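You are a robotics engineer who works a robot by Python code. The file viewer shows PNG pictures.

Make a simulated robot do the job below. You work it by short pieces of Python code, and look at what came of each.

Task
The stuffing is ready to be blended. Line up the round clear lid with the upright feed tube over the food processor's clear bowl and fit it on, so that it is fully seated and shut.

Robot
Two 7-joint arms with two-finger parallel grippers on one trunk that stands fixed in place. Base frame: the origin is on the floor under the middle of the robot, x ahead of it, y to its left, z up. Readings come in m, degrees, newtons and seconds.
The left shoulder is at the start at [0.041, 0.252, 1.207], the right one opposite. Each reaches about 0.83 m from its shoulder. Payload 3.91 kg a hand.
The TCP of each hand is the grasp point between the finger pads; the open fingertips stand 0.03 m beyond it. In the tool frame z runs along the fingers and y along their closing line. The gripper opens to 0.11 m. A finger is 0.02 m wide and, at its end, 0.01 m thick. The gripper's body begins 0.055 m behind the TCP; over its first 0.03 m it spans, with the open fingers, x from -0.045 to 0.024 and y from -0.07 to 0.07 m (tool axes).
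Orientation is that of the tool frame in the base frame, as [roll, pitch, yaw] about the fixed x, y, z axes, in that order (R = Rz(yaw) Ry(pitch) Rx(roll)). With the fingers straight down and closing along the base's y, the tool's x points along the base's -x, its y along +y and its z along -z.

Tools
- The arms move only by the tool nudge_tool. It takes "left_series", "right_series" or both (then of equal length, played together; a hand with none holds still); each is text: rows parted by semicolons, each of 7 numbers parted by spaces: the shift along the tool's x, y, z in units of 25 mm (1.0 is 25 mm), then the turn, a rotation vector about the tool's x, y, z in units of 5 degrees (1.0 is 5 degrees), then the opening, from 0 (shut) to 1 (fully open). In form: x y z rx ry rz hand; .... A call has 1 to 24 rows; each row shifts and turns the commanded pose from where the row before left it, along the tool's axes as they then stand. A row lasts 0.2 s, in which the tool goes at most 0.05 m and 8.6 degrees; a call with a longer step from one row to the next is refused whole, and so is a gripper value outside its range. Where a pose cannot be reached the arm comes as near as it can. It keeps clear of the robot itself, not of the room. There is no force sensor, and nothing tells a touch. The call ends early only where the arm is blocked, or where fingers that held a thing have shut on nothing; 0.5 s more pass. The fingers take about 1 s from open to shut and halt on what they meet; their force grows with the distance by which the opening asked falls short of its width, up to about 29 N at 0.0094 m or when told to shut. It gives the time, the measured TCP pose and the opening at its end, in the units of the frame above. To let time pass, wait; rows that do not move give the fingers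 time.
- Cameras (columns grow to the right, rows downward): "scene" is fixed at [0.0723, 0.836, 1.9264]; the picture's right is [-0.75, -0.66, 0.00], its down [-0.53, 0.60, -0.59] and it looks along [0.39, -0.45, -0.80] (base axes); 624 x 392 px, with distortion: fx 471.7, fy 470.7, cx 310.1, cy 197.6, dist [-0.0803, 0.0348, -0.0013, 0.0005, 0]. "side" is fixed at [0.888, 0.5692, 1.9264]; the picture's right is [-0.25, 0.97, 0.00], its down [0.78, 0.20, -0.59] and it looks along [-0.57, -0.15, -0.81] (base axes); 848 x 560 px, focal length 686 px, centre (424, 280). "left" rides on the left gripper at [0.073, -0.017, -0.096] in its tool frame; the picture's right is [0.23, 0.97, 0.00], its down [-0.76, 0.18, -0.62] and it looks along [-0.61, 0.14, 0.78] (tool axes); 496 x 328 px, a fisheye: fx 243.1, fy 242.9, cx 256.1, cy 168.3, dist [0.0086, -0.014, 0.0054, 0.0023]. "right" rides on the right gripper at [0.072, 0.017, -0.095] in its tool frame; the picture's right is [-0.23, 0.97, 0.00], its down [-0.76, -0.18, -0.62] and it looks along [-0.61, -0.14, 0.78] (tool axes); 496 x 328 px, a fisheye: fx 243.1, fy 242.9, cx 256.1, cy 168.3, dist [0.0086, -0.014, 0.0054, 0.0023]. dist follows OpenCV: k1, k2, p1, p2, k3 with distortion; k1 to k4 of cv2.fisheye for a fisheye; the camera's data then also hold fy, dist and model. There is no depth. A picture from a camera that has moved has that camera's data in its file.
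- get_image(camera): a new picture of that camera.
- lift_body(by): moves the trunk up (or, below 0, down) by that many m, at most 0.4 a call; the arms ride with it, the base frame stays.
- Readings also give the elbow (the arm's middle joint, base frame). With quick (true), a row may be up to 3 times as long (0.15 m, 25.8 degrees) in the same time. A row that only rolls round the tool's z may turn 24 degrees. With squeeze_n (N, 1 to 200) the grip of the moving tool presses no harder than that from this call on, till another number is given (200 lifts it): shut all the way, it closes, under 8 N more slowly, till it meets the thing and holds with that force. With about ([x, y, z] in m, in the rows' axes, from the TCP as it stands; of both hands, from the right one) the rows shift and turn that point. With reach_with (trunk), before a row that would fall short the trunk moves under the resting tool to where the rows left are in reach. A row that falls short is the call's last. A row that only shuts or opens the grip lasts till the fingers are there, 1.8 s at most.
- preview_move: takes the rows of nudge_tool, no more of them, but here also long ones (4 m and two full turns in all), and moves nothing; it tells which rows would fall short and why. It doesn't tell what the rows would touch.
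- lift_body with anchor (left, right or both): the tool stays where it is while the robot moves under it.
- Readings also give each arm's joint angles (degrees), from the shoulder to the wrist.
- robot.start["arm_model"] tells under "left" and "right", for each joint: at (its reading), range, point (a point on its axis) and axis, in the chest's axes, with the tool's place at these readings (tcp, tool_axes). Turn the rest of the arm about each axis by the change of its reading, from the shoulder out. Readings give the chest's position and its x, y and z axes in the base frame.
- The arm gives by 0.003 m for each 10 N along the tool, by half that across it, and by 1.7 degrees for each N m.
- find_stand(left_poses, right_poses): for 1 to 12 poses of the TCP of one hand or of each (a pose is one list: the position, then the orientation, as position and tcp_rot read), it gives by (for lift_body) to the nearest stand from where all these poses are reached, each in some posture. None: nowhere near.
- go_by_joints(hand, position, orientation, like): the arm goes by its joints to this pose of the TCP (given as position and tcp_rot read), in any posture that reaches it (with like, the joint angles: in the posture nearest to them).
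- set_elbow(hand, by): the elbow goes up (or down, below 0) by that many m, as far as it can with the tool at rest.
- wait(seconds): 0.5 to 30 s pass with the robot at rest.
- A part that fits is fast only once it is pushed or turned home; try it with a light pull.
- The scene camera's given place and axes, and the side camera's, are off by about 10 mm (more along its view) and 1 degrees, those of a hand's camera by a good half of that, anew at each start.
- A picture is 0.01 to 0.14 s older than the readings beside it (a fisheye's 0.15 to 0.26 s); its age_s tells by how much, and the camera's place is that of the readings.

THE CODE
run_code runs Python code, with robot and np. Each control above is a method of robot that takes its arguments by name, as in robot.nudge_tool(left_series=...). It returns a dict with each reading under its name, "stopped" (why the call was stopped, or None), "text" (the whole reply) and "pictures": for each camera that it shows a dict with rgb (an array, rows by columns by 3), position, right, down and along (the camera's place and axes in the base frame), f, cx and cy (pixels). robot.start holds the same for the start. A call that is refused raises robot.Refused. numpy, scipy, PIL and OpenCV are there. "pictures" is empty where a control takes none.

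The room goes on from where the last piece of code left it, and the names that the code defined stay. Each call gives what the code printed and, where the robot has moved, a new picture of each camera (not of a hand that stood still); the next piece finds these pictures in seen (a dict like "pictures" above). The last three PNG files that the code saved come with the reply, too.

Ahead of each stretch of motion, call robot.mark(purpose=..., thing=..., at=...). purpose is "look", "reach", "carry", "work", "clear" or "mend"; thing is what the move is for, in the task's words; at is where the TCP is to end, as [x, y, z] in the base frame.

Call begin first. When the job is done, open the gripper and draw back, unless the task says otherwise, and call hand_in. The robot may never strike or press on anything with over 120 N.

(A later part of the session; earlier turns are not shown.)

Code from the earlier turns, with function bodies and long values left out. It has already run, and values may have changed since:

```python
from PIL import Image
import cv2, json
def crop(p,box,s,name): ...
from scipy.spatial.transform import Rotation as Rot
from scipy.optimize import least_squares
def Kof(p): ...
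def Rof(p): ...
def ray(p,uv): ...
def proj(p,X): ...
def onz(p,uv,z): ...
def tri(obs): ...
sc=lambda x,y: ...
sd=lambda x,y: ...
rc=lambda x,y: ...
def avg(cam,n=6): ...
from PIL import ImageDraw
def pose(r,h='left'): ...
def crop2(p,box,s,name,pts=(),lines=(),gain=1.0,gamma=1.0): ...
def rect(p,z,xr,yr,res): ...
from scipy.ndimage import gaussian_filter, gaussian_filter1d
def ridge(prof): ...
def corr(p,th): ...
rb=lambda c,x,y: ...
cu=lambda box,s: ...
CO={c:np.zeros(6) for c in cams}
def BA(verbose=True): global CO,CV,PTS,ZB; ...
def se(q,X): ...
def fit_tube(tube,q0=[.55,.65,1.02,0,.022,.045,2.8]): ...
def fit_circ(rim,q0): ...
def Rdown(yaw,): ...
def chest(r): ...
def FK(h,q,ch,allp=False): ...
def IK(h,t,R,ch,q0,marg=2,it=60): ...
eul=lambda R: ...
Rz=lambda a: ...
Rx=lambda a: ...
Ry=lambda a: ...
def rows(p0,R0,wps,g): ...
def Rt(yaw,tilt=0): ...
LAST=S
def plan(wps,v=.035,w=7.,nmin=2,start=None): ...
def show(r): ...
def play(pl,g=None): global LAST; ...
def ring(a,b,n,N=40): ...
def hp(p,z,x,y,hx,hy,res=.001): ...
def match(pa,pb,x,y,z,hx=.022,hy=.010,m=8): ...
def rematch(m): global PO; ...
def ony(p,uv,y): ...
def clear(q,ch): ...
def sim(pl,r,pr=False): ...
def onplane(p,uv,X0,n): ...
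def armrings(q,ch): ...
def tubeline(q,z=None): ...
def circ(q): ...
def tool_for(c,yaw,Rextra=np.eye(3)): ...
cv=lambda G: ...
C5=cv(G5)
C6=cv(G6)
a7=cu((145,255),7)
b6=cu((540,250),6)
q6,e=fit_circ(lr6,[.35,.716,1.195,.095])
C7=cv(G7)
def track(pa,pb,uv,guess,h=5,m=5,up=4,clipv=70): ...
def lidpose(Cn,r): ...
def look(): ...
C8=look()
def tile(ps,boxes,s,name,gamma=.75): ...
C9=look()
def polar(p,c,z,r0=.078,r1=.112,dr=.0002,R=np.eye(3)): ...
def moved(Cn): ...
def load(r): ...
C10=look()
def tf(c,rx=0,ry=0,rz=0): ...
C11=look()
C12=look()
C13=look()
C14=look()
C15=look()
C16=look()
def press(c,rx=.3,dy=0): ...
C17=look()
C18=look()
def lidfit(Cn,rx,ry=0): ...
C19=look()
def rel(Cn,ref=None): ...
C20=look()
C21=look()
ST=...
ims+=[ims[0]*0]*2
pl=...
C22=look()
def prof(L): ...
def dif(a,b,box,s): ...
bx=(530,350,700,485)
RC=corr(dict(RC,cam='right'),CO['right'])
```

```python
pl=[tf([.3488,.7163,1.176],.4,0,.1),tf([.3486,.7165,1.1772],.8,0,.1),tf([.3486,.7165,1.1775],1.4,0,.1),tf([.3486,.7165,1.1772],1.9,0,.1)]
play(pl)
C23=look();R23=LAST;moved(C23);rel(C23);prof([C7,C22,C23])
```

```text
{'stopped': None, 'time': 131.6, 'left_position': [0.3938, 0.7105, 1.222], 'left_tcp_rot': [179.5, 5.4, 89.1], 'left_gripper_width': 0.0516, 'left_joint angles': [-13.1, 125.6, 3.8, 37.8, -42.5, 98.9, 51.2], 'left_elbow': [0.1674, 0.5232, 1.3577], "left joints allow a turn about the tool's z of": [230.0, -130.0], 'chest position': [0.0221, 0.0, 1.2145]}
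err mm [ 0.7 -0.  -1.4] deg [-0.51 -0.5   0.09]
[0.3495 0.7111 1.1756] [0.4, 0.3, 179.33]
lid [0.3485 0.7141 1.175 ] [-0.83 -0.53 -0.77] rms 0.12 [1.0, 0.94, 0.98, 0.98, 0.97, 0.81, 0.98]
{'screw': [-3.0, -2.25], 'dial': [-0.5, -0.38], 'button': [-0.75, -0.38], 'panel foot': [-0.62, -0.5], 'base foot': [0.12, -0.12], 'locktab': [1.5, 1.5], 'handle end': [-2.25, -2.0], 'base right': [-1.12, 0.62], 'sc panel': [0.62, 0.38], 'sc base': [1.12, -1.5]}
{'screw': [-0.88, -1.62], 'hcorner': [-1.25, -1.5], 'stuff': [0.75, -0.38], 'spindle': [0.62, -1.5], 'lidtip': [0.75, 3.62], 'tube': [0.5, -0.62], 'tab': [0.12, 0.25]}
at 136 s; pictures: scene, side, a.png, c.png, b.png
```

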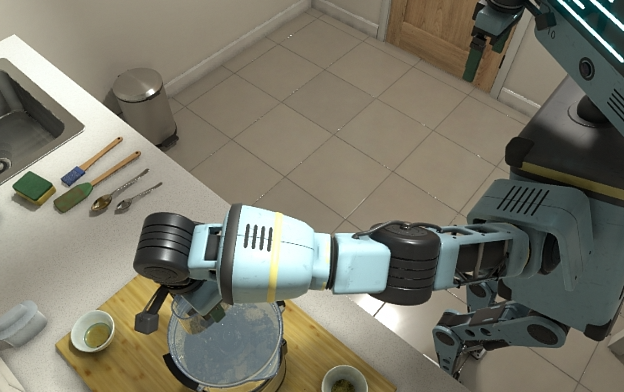

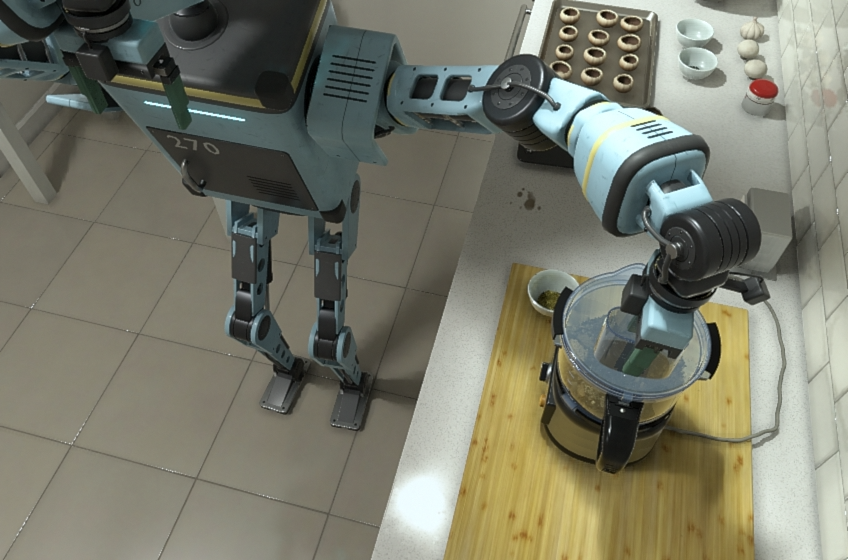

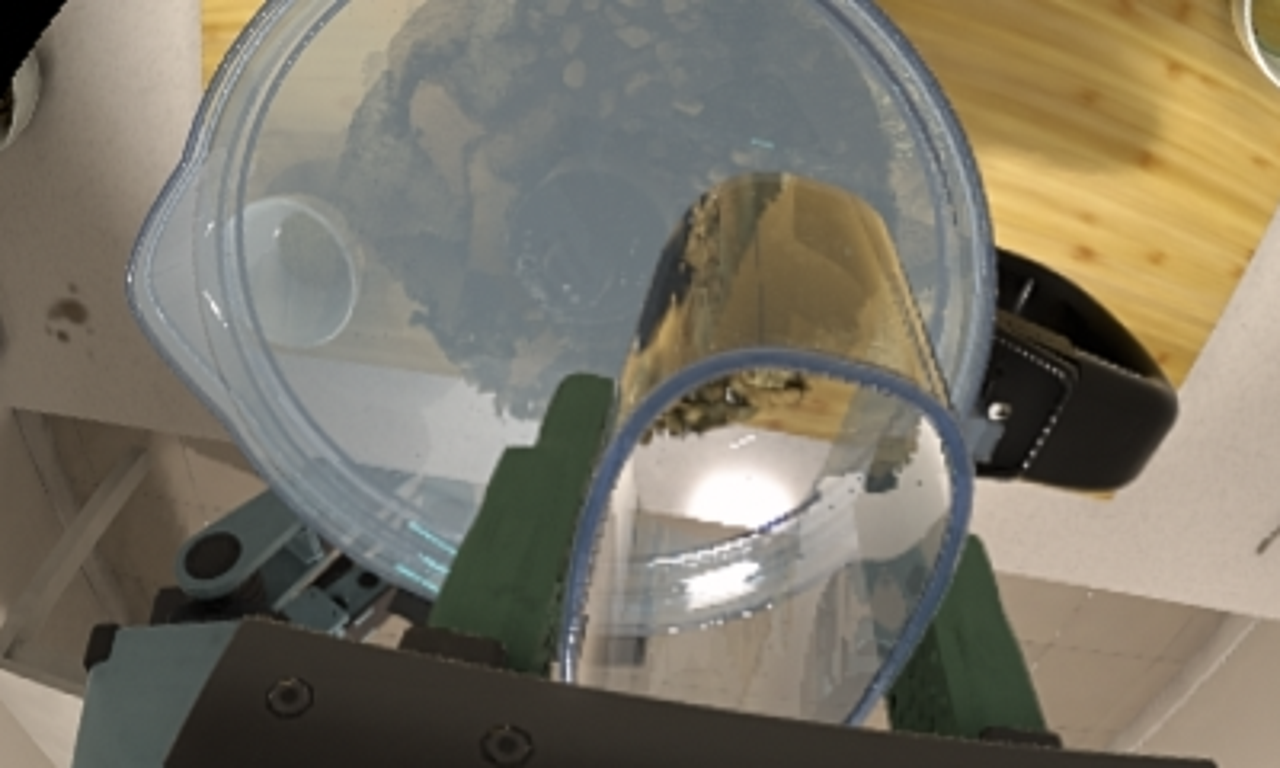

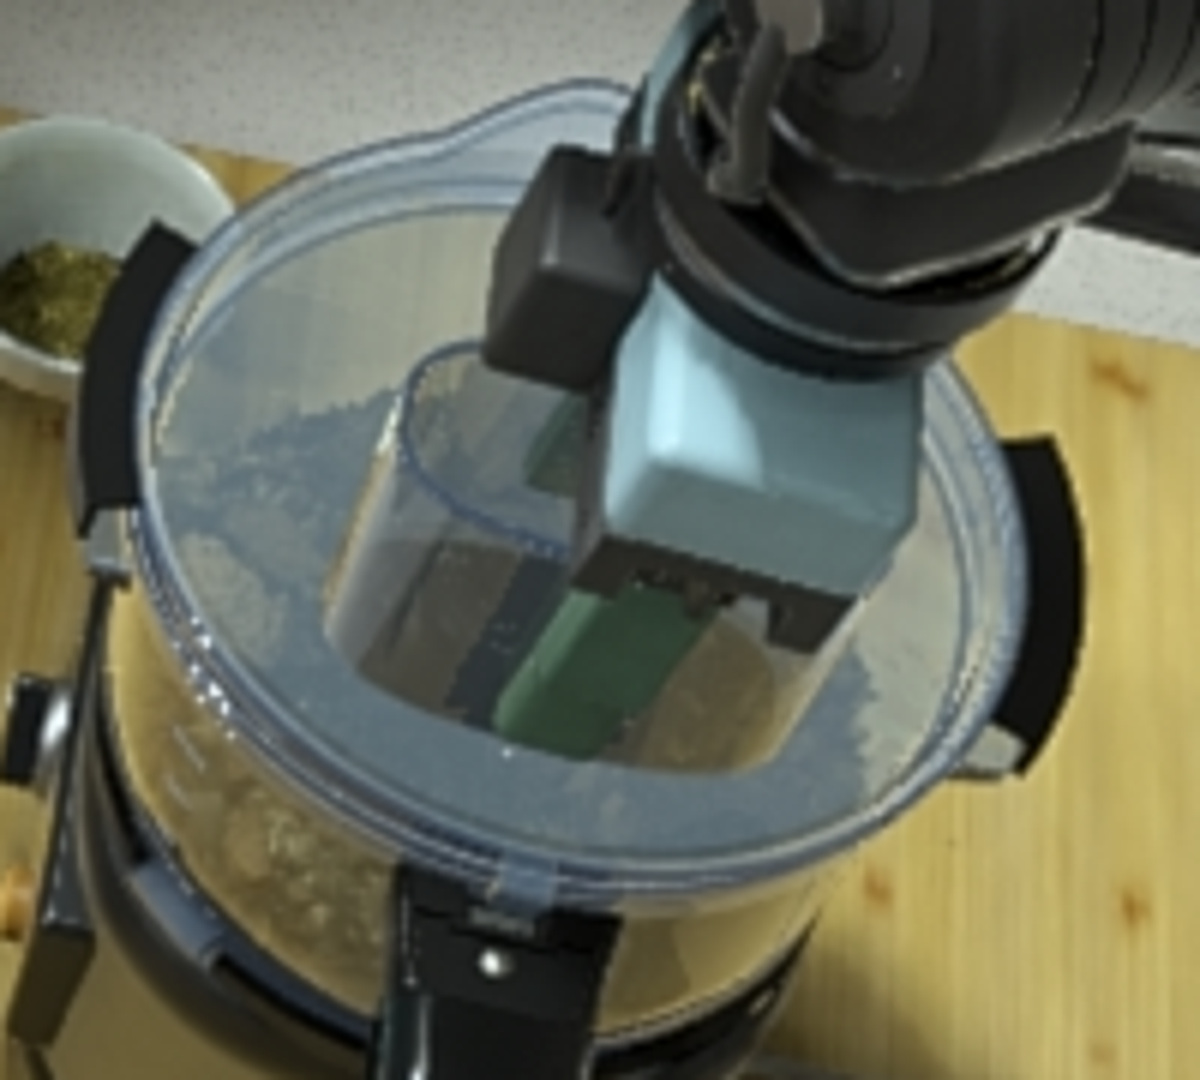

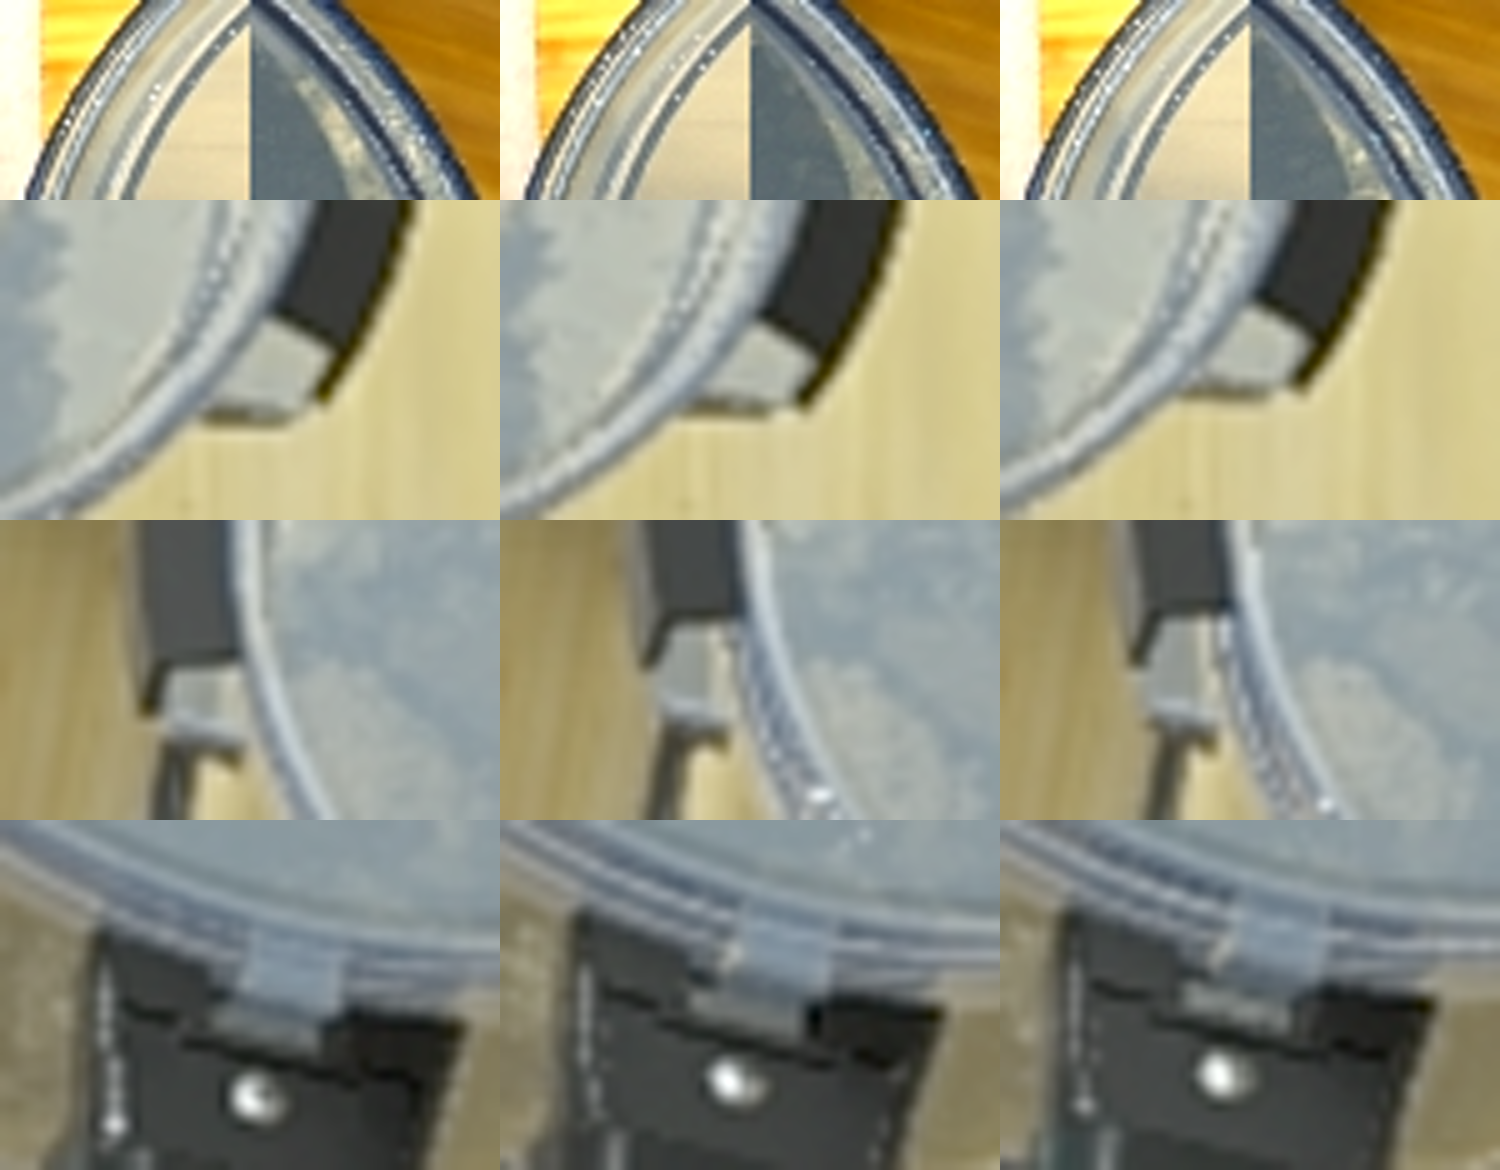

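```python
robot.mark(purpose='work',thing='press the clear lid home on the bowl',at=[.395,.713,1.214])
def press(c,rx=.3,dy=0): return tf([.3499,.7183+.3*c+dy,1.1715-c],rx,-.015*c*1e3,.25)
pl=[tf([.3492,.7175,1.174],1.1,0,.2),press(0,.5),press(.005),press(.011),press(.017),press(.022),press(.026),press(.026)]
play(pl)
C24=look();R24=LAST;moved(C24);rel(C24);prof([C7,C17,C24])
```

```text
{'stopped': None, 'time': 137.8, 'left_position': [0.3927, 0.7144, 1.2079], 'left_tcp_rot': [-179.7, 6.0, 89.0], 'left_gripper_width': 0.0515, 'left_joint angles': [-18.6, 125.2, 5.2, 33.4, -40.7, 99.5, 48.7], 'left_elbow': [0.1804, 0.5219, 1.3457], "left joints allow a turn about the tool's z of": [220.0, -130.0], 'chest position': [0.0204, -0.004, 1.2147]}
err mm [-1.4 -7.1 15.7] deg [ 0.5   0.7  -0.23]
[0.3478 0.7147 1.1621] [1.0, -0.5, 179.15]
lid [0.3488 0.7167 1.1705] [-1.64  0.32 -0.5 ] rms 0.11 [0.99, 0.94, 0.96, 0.98, 0.98, 0.84, 0.87]
{'screw': [-1.25, -1.38], 'dial': [-0.5, -0.38], 'button': [-0.75, -0.38], 'panel foot': [-0.5, -0.75], 'base foot': [0.12, -0.12], 'locktab': [0.12, -0.12], 'handle end': [-1.88, -1.12], 'base right': [-1.12, 0.62], 'sc panel': [0.62, 0.25], 'sc base': [1.12, -1.5]}
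{'screw': [3.75, 6.0], 'hcorner': [0.88, 6.0], 'stuff': [-2.5, 4.12], 'spindle': [-2.0, 6.0], 'lidtip': [-6.0, 4.75], 'tube': [-1.25, 4.62], 'tab': [2.5, 6.0]}
at 142 s; pictures: scene, right, left, side, a.png, c.png, b.png
```

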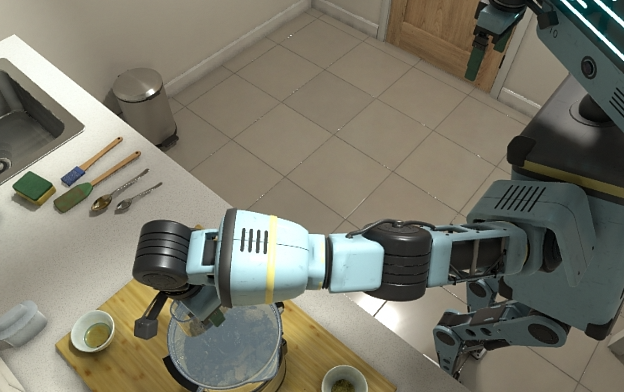

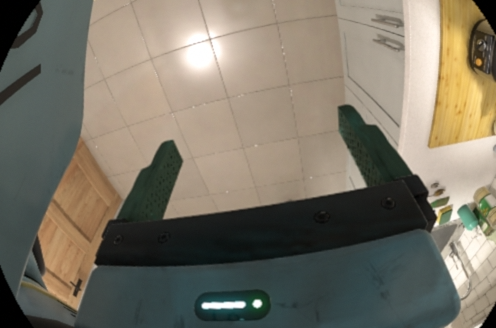

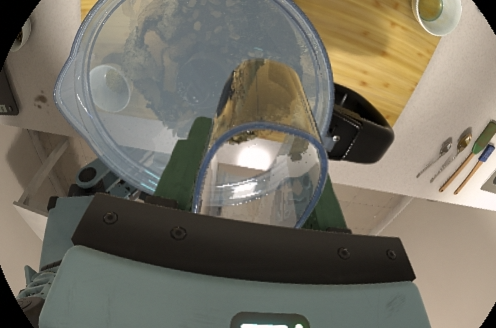

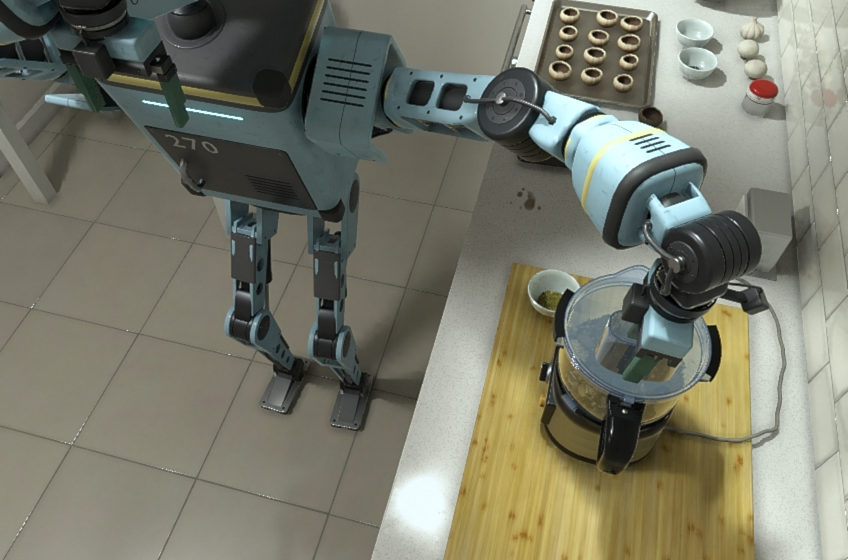

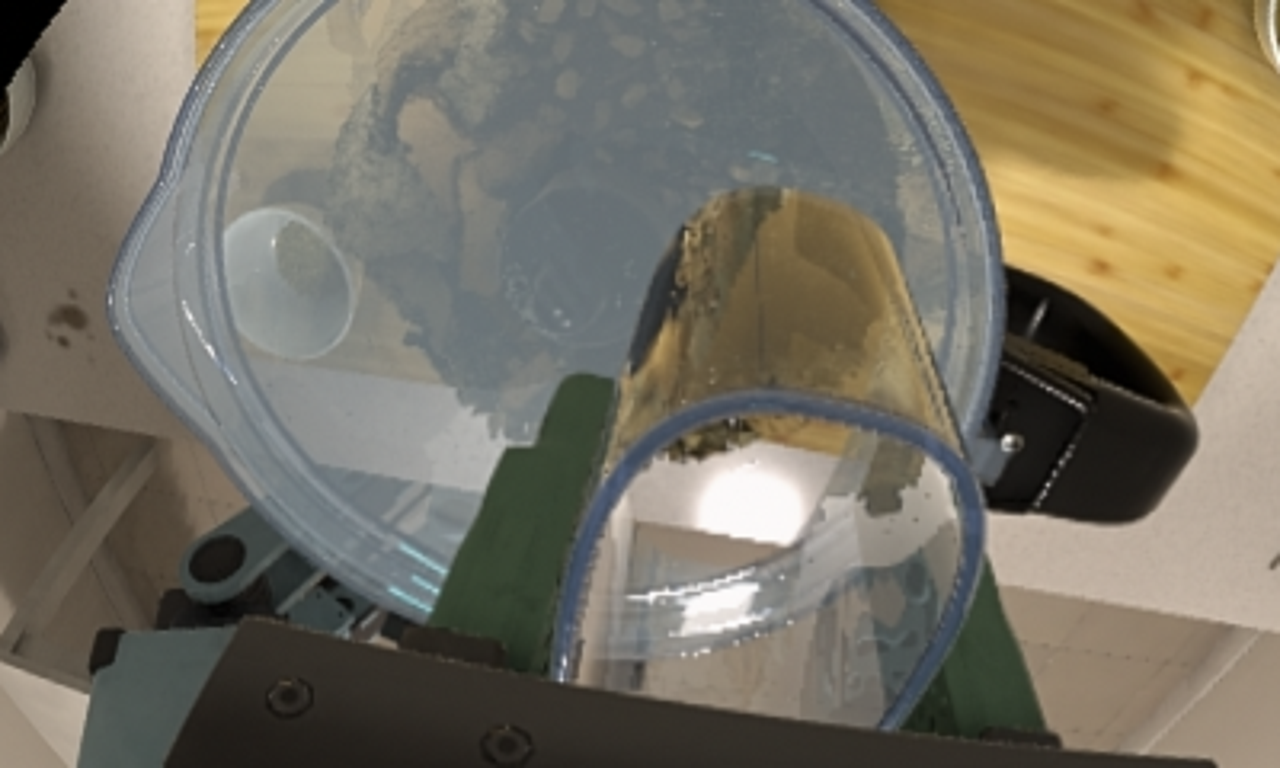

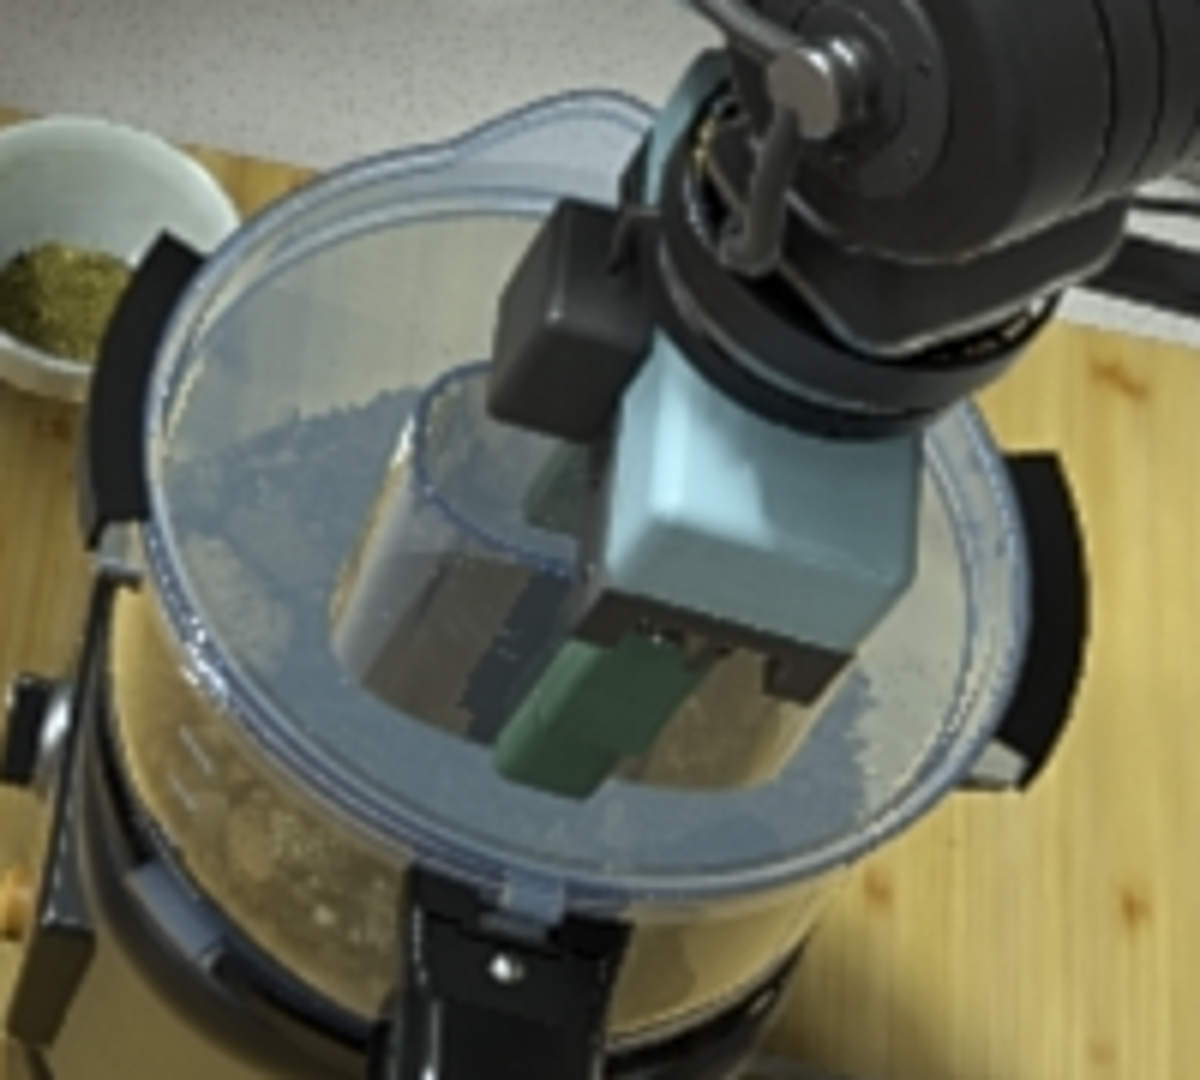

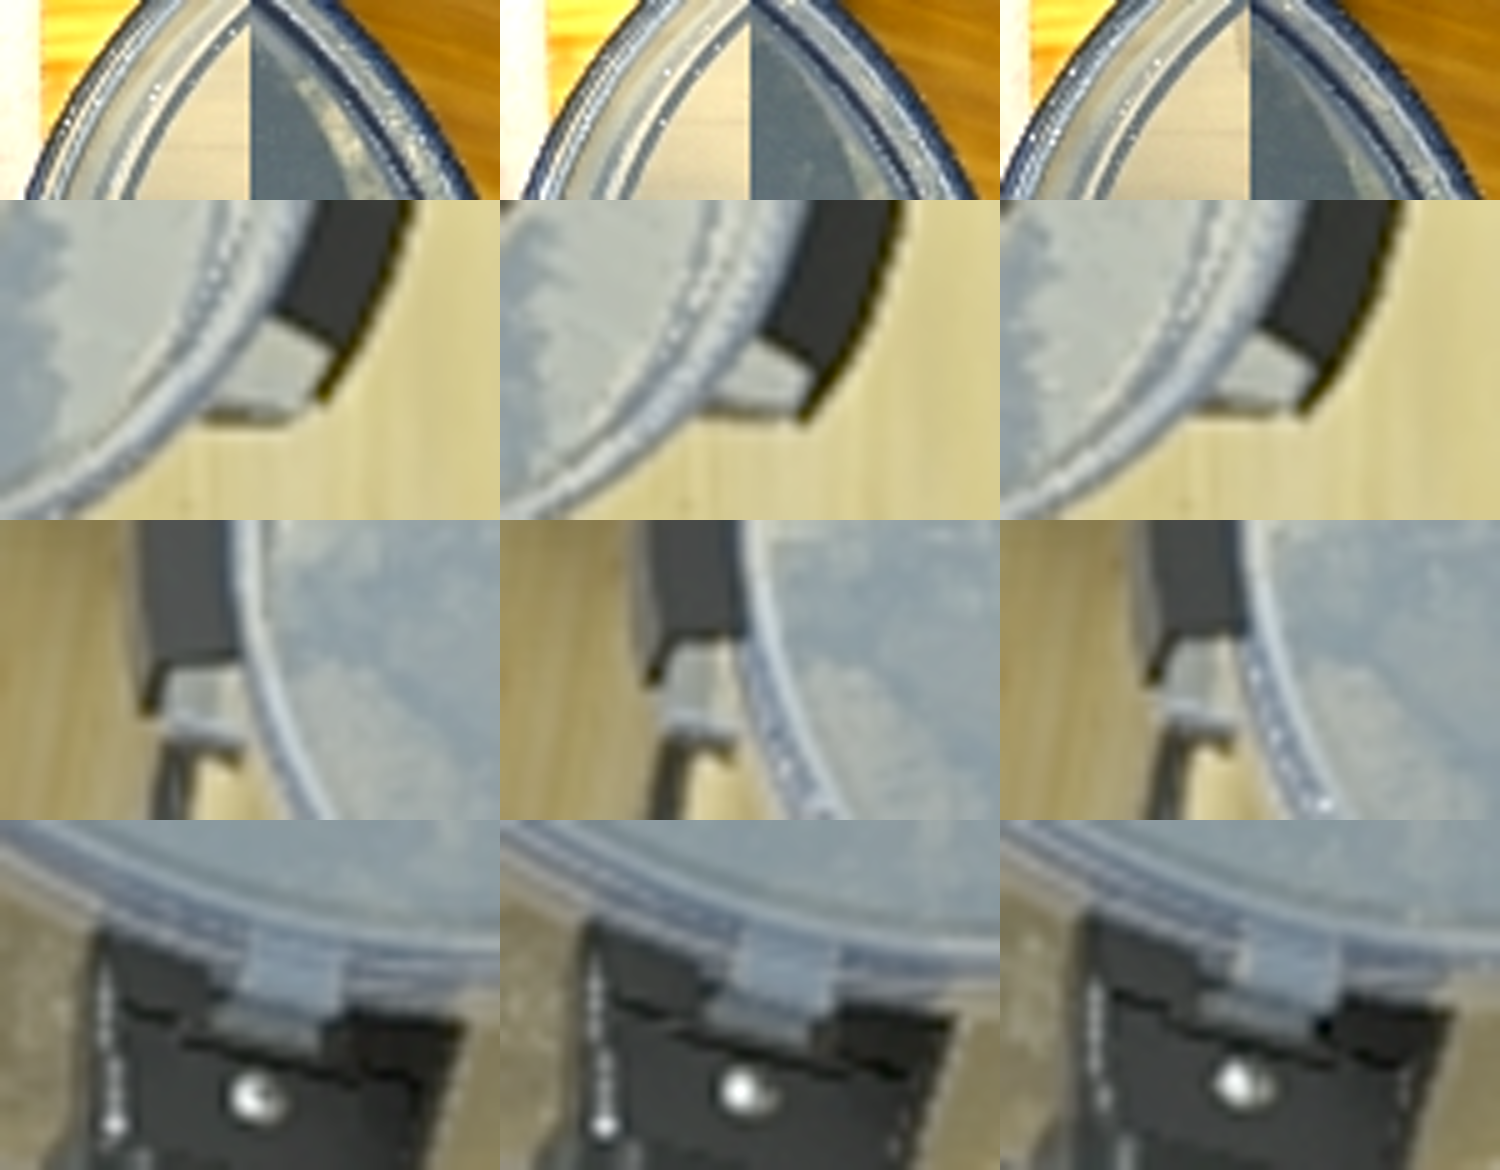

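```python
from scipy.ndimage import map_coordinates
ST.update({15:(C15,-1.4),18:(C18,-2),19:(C19,-1.3),22:(C22,-1.3),23:(C23,-.8),24:(C24,-1.7)})
def samp(p,X,ch=None):
    uv=proj(p,X.reshape(-1,3));g=p['rgb'].astype(float);g=g.mean(2) if ch is None else g[...,ch]
    v=map_coordinates(g,[uv[:,1],uv[:,0]],order=3,mode='nearest');return v.reshape(X.shape[:-1])
def rp(p,c,R,a0,a1,rs,dz=0,ch=0):
    a=np.radians(np.linspace(a0,a1,25));X=np.stack([np.outer(rs,np.cos(a)),np.outer(rs,np.sin(a)),np.full((len(rs),25),dz)],-1)@R.T+c
    return samp(p,X,ch).mean(1)
def lidfit2(Cn,rx,k):
    c,R,v=lidfit(Cn,rx);p=Cn['left']
    if k>=24:c=c+[0,0,.0085]
    for it in range(3):
        rs=np.arange(.0925,.0985,.00005);E=[]
        for a in(28,36,44,52,137,144,151,207,214,221):
            pr=gaussian_filter1d(rp(p,c,R,a-3,a+3,rs),4);r=rs[np.argmax(np.gradient(pr))];E.append(c+R@[r*np.cos(np.radians(a)),r*np.sin(np.radians(a)),0])
        d=(np.array(E)-p['position'])@R
        o=least_squares(lambda v:np.linalg.norm((d*(v[2]/d[:,2])[:,None])[:,:2]-v[:2],axis=1)-.095,(c-p['position'])@R,loss='soft_l1',f_scale=.0002);c=p['position']+R@o.x
    return c,R
W=1400;img=Image.new('RGB',(W,1150),'white');dr=ImageDraw.Draw(img)
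rs=np.arange(.078,.098,.00005)
for i,k in enumerate(sorted(ST)):
    Cn,rx=ST[k];c,R=lidfit2(Cn,rx,k)
    for j,(a0,a1) in enumerate(((48,58),(134,142))):
        pr=rp(Cn['left'],c,R,a0,a1,rs,ch=2 if j==0 else 0)
        dr.line([(j*700+(r-.078)*35000,110+i*55-(v-(110 if j==0 else 140))*(1.2 if j==0 else .7)) for r,v in zip(rs,pr)],fill=['blue','red','green'][i%3])
    dr.text((2,95+i*55),str(k),fill='black')
for x in range(0,1400,35):dr.line([(x,0),(x,1150)],fill=(225,225,225) if x%175 else (170,170,170))
img.save('a.png')
```

```text
at 142 s; pictures: a.png
```

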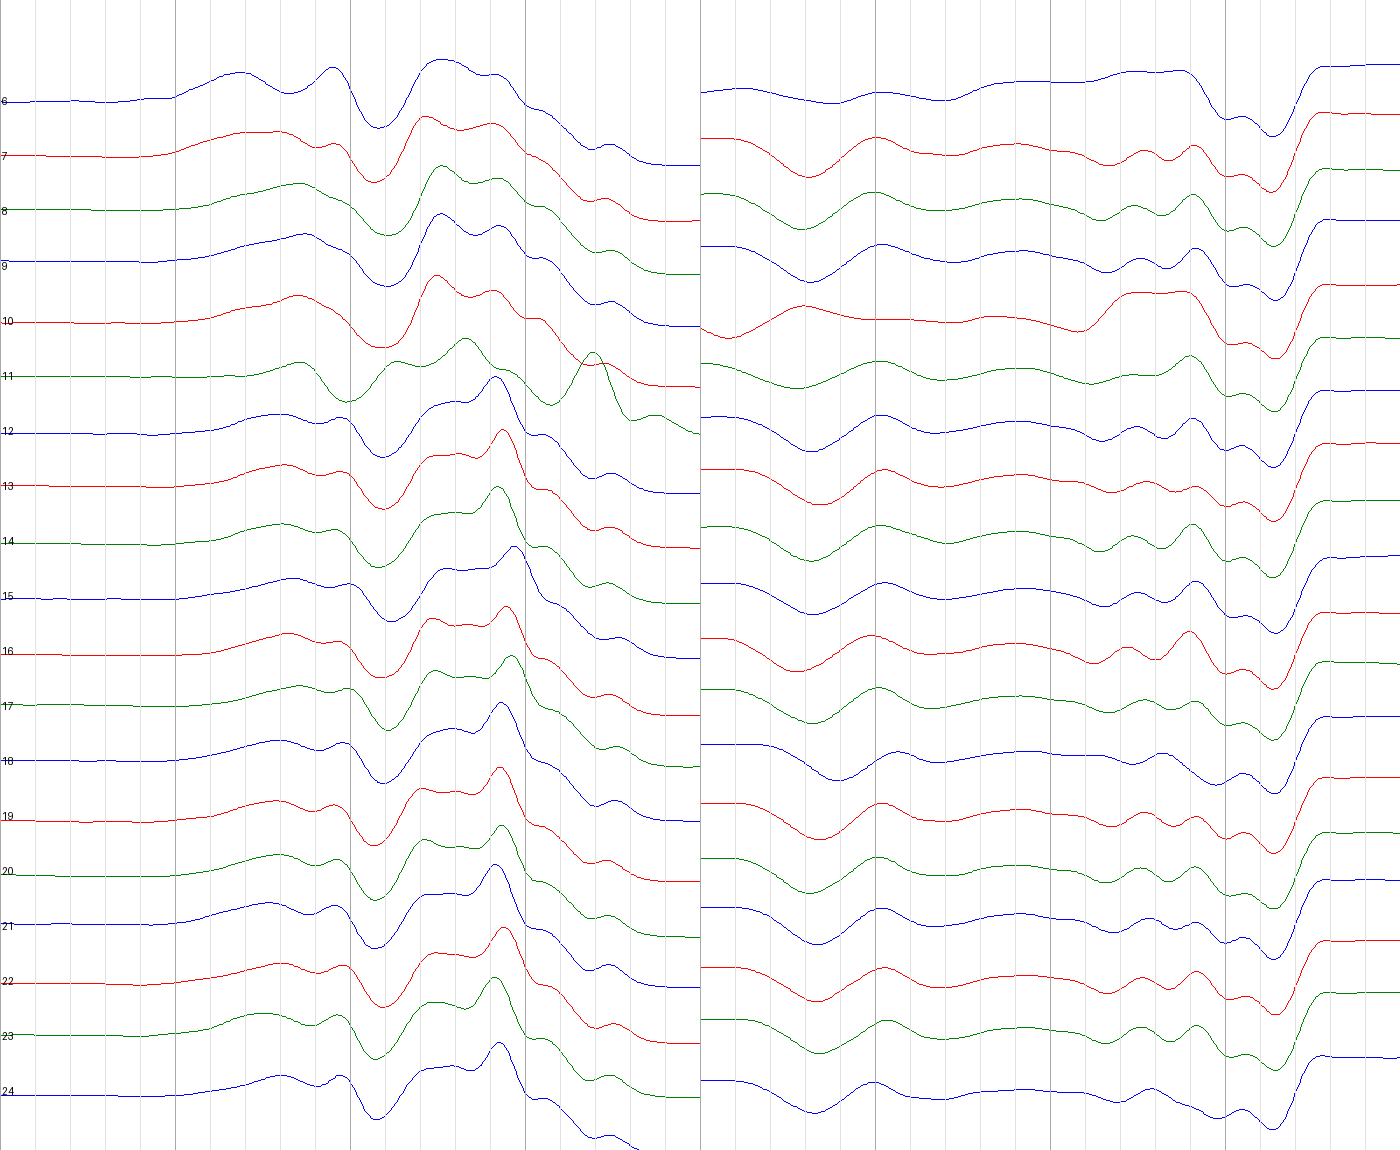

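```python
robot.mark(purpose='mend',thing='lift the cocked clear lid clear and set it on level',at=[.393,.713,1.217])
NEU=np.array([.3928,.7133,1.2095]);RN=Rt(89.1,6.3)
pl=plan([(NEU,RN)],v=.008)
play(pl)
def lidpose(Cn,r=None):
    feat=[('side',b6(205,205)),('side',b6(140,470)),('side',b6(1082,400)),('side',b6(1075,685)),('scene',a7(112,690)),('scene',a7(935,320)),('scene',a7(325,910))]
    X6=np.array([onz(C6[c],[u],q6[2])[0] for c,u in feat]);Xp=X6-q6[:3]+GUESS
    ob=[track(C6[c],Cn[c],u,proj(Cn[c],x)[0],up=8,m=6) for (c,u),x in zip(feat,Xp)]
    def res(v):
        X=(X6-q6[:3])@Rot.from_rotvec(v[3:]).as_matrix().T+v[:3]
        return np.r_[np.concatenate([(proj(Cn[c],x)[0]-o[0])*(o[1]>.8) for (c,u),x,o in zip(feat,X,ob)]),v[4]*5]
    o=least_squares(res,np.r_[GUESS,0,0,0],loss='soft_l1',f_scale=.4);print('lid',o.x[:3],np.degrees(o.x[3:]).round(2),'rms',o.fun.std().round(2),[round(float(k[1]),2) for k in ob]);return o.x
GUESS=np.array([.349,.716,1.173])
C25=look();R25=LAST;moved(C25)
```

```text
{'stopped': None, 'time': 143.7, 'left_position': [0.3932, 0.7132, 1.2096], 'left_tcp_rot': [179.5, 5.9, 88.9], 'left_gripper_width': 0.0516, 'left_joint angles': [-13.6, 124.7, 3.6, 38.3, -42.0, 97.8, 50.8], 'left_elbow': [0.1672, 0.5247, 1.3554], "left joints allow a turn about the tool's z of": [220.0, -130.0], 'chest position': [0.023, 0.0014, 1.2151]}
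err mm [ 0.4 -0.1  0.1] deg [ 0.39 -0.5  -0.15]
[0.3489 0.7136 1.1632] [0.9, 0.3, 179.13]
lid [0.349  0.7163 1.1716] [-1.95 -0.32 -0.38] rms 0.12 [0.99, 0.94, 0.96, 0.97, 0.98, 0.4, 0.89]
{'screw': [-1.62, -1.5], 'dial': [-0.38, -0.62], 'button': [-0.75, -0.38], 'panel foot': [-0.62, -0.5], 'base foot': [-1.12, -0.88], 'locktab': [1.38, 1.5], 'handle end': [-1.88, -1.12], 'base right': [-1.12, 0.62], 'sc panel': [0.62, 0.25], 'sc base': [1.12, -1.5]}
at 145 s; pictures: scene, right, side, a.png, b.png, c.png
```

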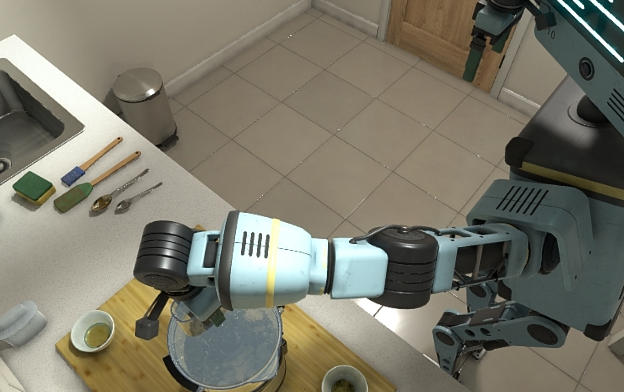

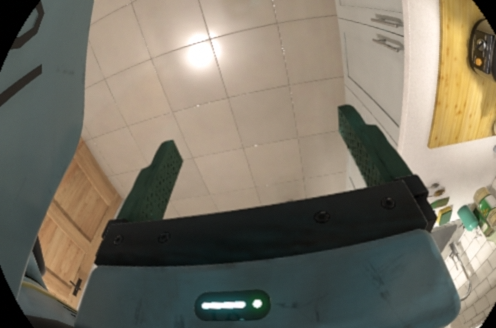

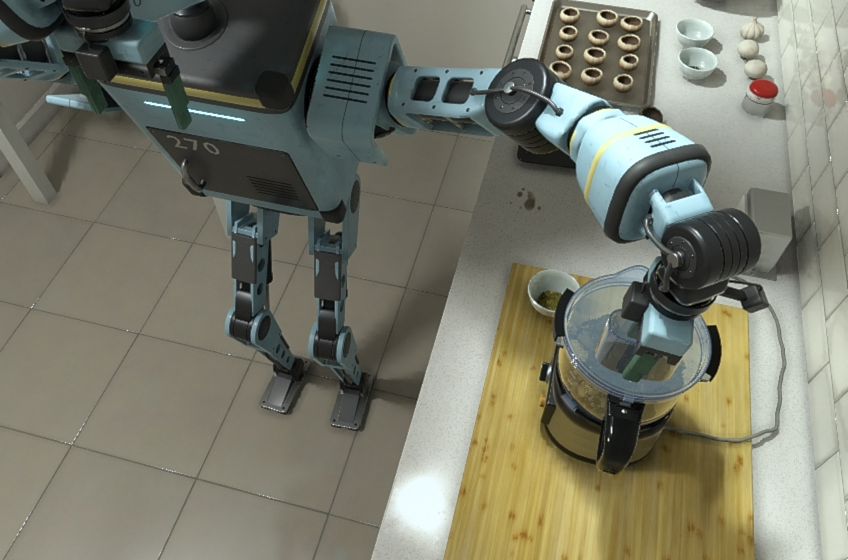

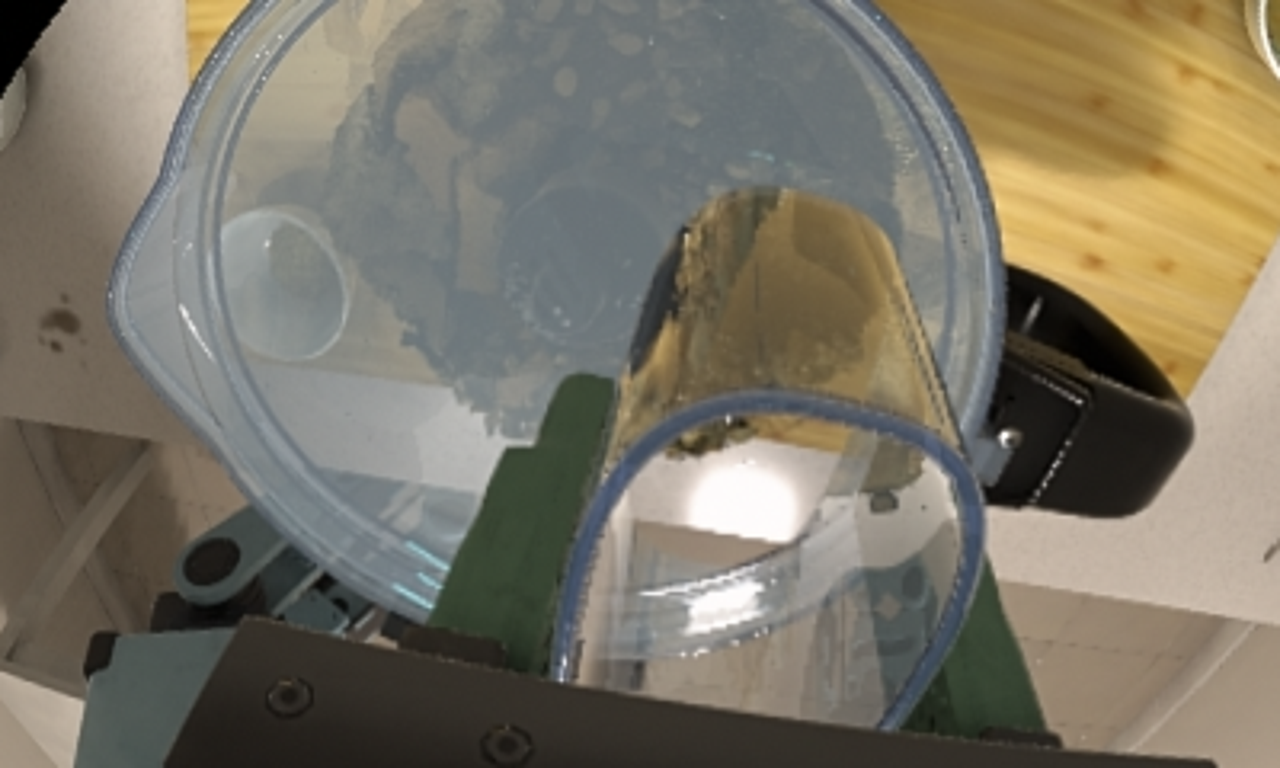

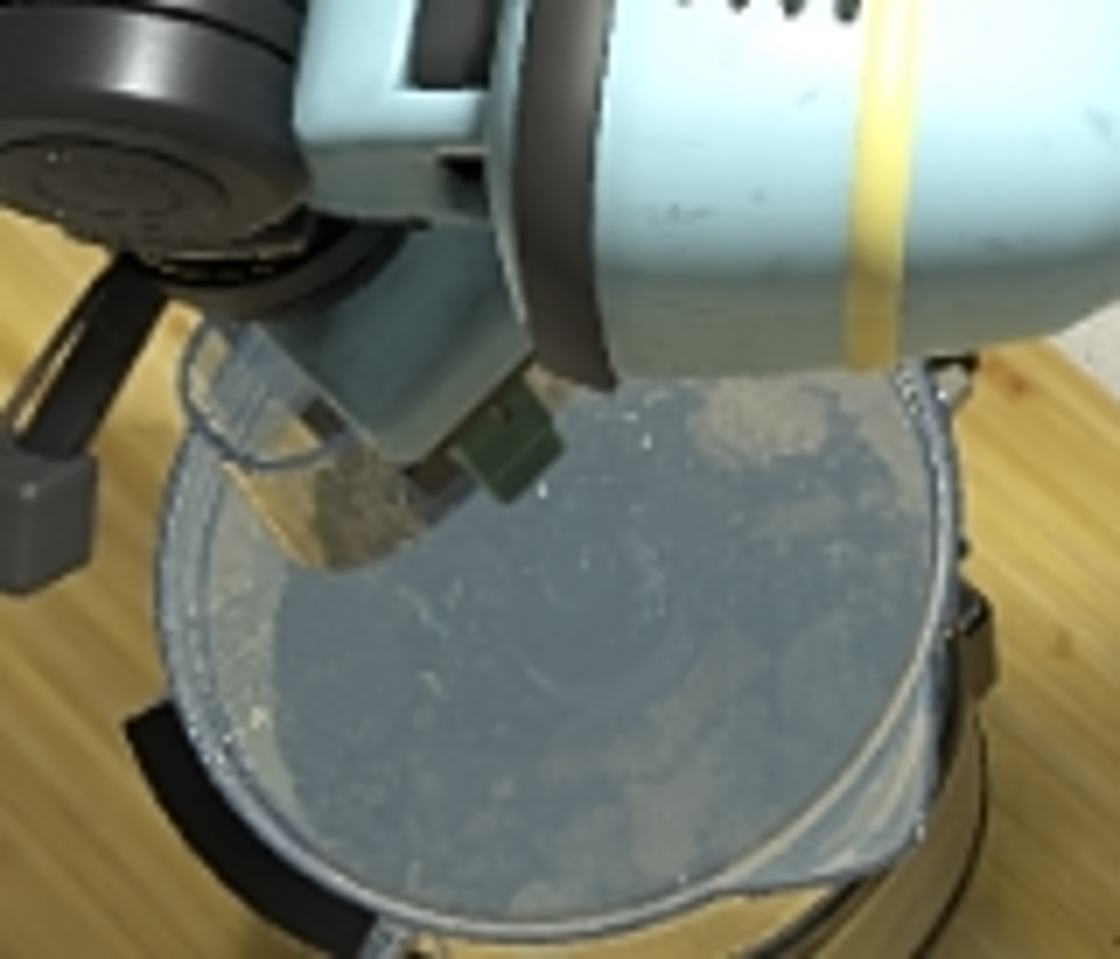

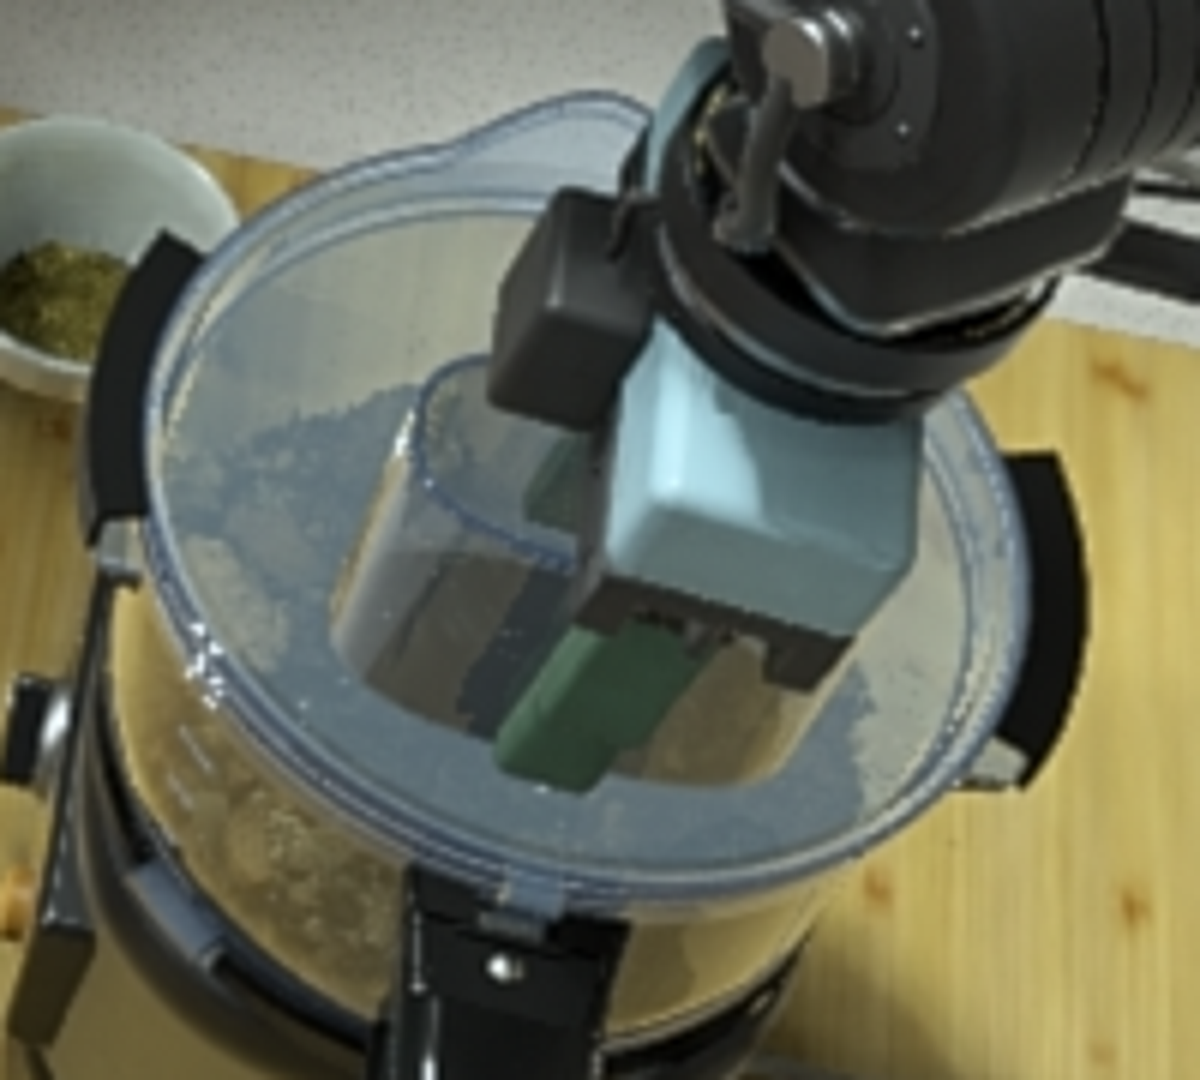

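```python
t,R=pose(LAST)
RLm=Rot.from_rotvec(np.radians([-1.85,-.3,-.4])).as_matrix()
offC=R.T@(np.array([.349,.7163,1.1716])-t);RLC=R.T@RLm
# tf now maps the lid's pose to the measured tool pose
pl=[tf([.3487,.7166,1.1728],-1.7,0,-.4),tf([.3487,.7166,1.1742],-1.2,0,-.4),tf([.3487,.7164,1.1755],-.6,0,-.4),tf([.3487,.7162,1.1765],-.15,0,-.4)]
play(pl)
C26=look();R26=LAST;moved(C26);prof([C7,C25,C26])
```

```text
{'stopped': None, 'time': 146.4, 'left_position': [0.392, 0.7108, 1.2111], 'left_tcp_rot': [179.4, 4.7, 88.8], 'left_gripper_width': 0.0516, 'left_joint angles': [-11.5, 124.9, 2.5, 40.8, -43.3, 96.6, 51.9], 'left_elbow': [0.161, 0.5221, 1.3598], "left joints allow a turn about the tool's z of": [230.0, -130.0], 'chest position': [0.0228, 0.0014, 1.2152]}
err mm [-1.1 -1.2 -3.1] deg [-0.5  -0.42 -0.1 ]
[0.3478 0.7122 1.1646] [-0.3, 0.4, 179.03]
lid [0.3485 0.716  1.1744] [-0.67 -0.26 -0.51] rms 0.1 [0.99, 0.96, 0.96, 0.98, 0.99, 0.54, 0.95]
{'screw': [-1.38, -1.62], 'dial': [-0.38, -0.62], 'button': [-0.75, -0.38], 'panel foot': [-0.5, -0.75], 'base foot': [0.25, -0.12], 'locktab': [0.12, -0.12], 'handle end': [-1.0, -1.25], 'base right': [-1.12, 0.62], 'sc panel': [0.62, 0.25], 'sc base': [1.12, -1.5]}
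at 150 s; pictures: scene, left, side, a.png, c.png, b.png
```

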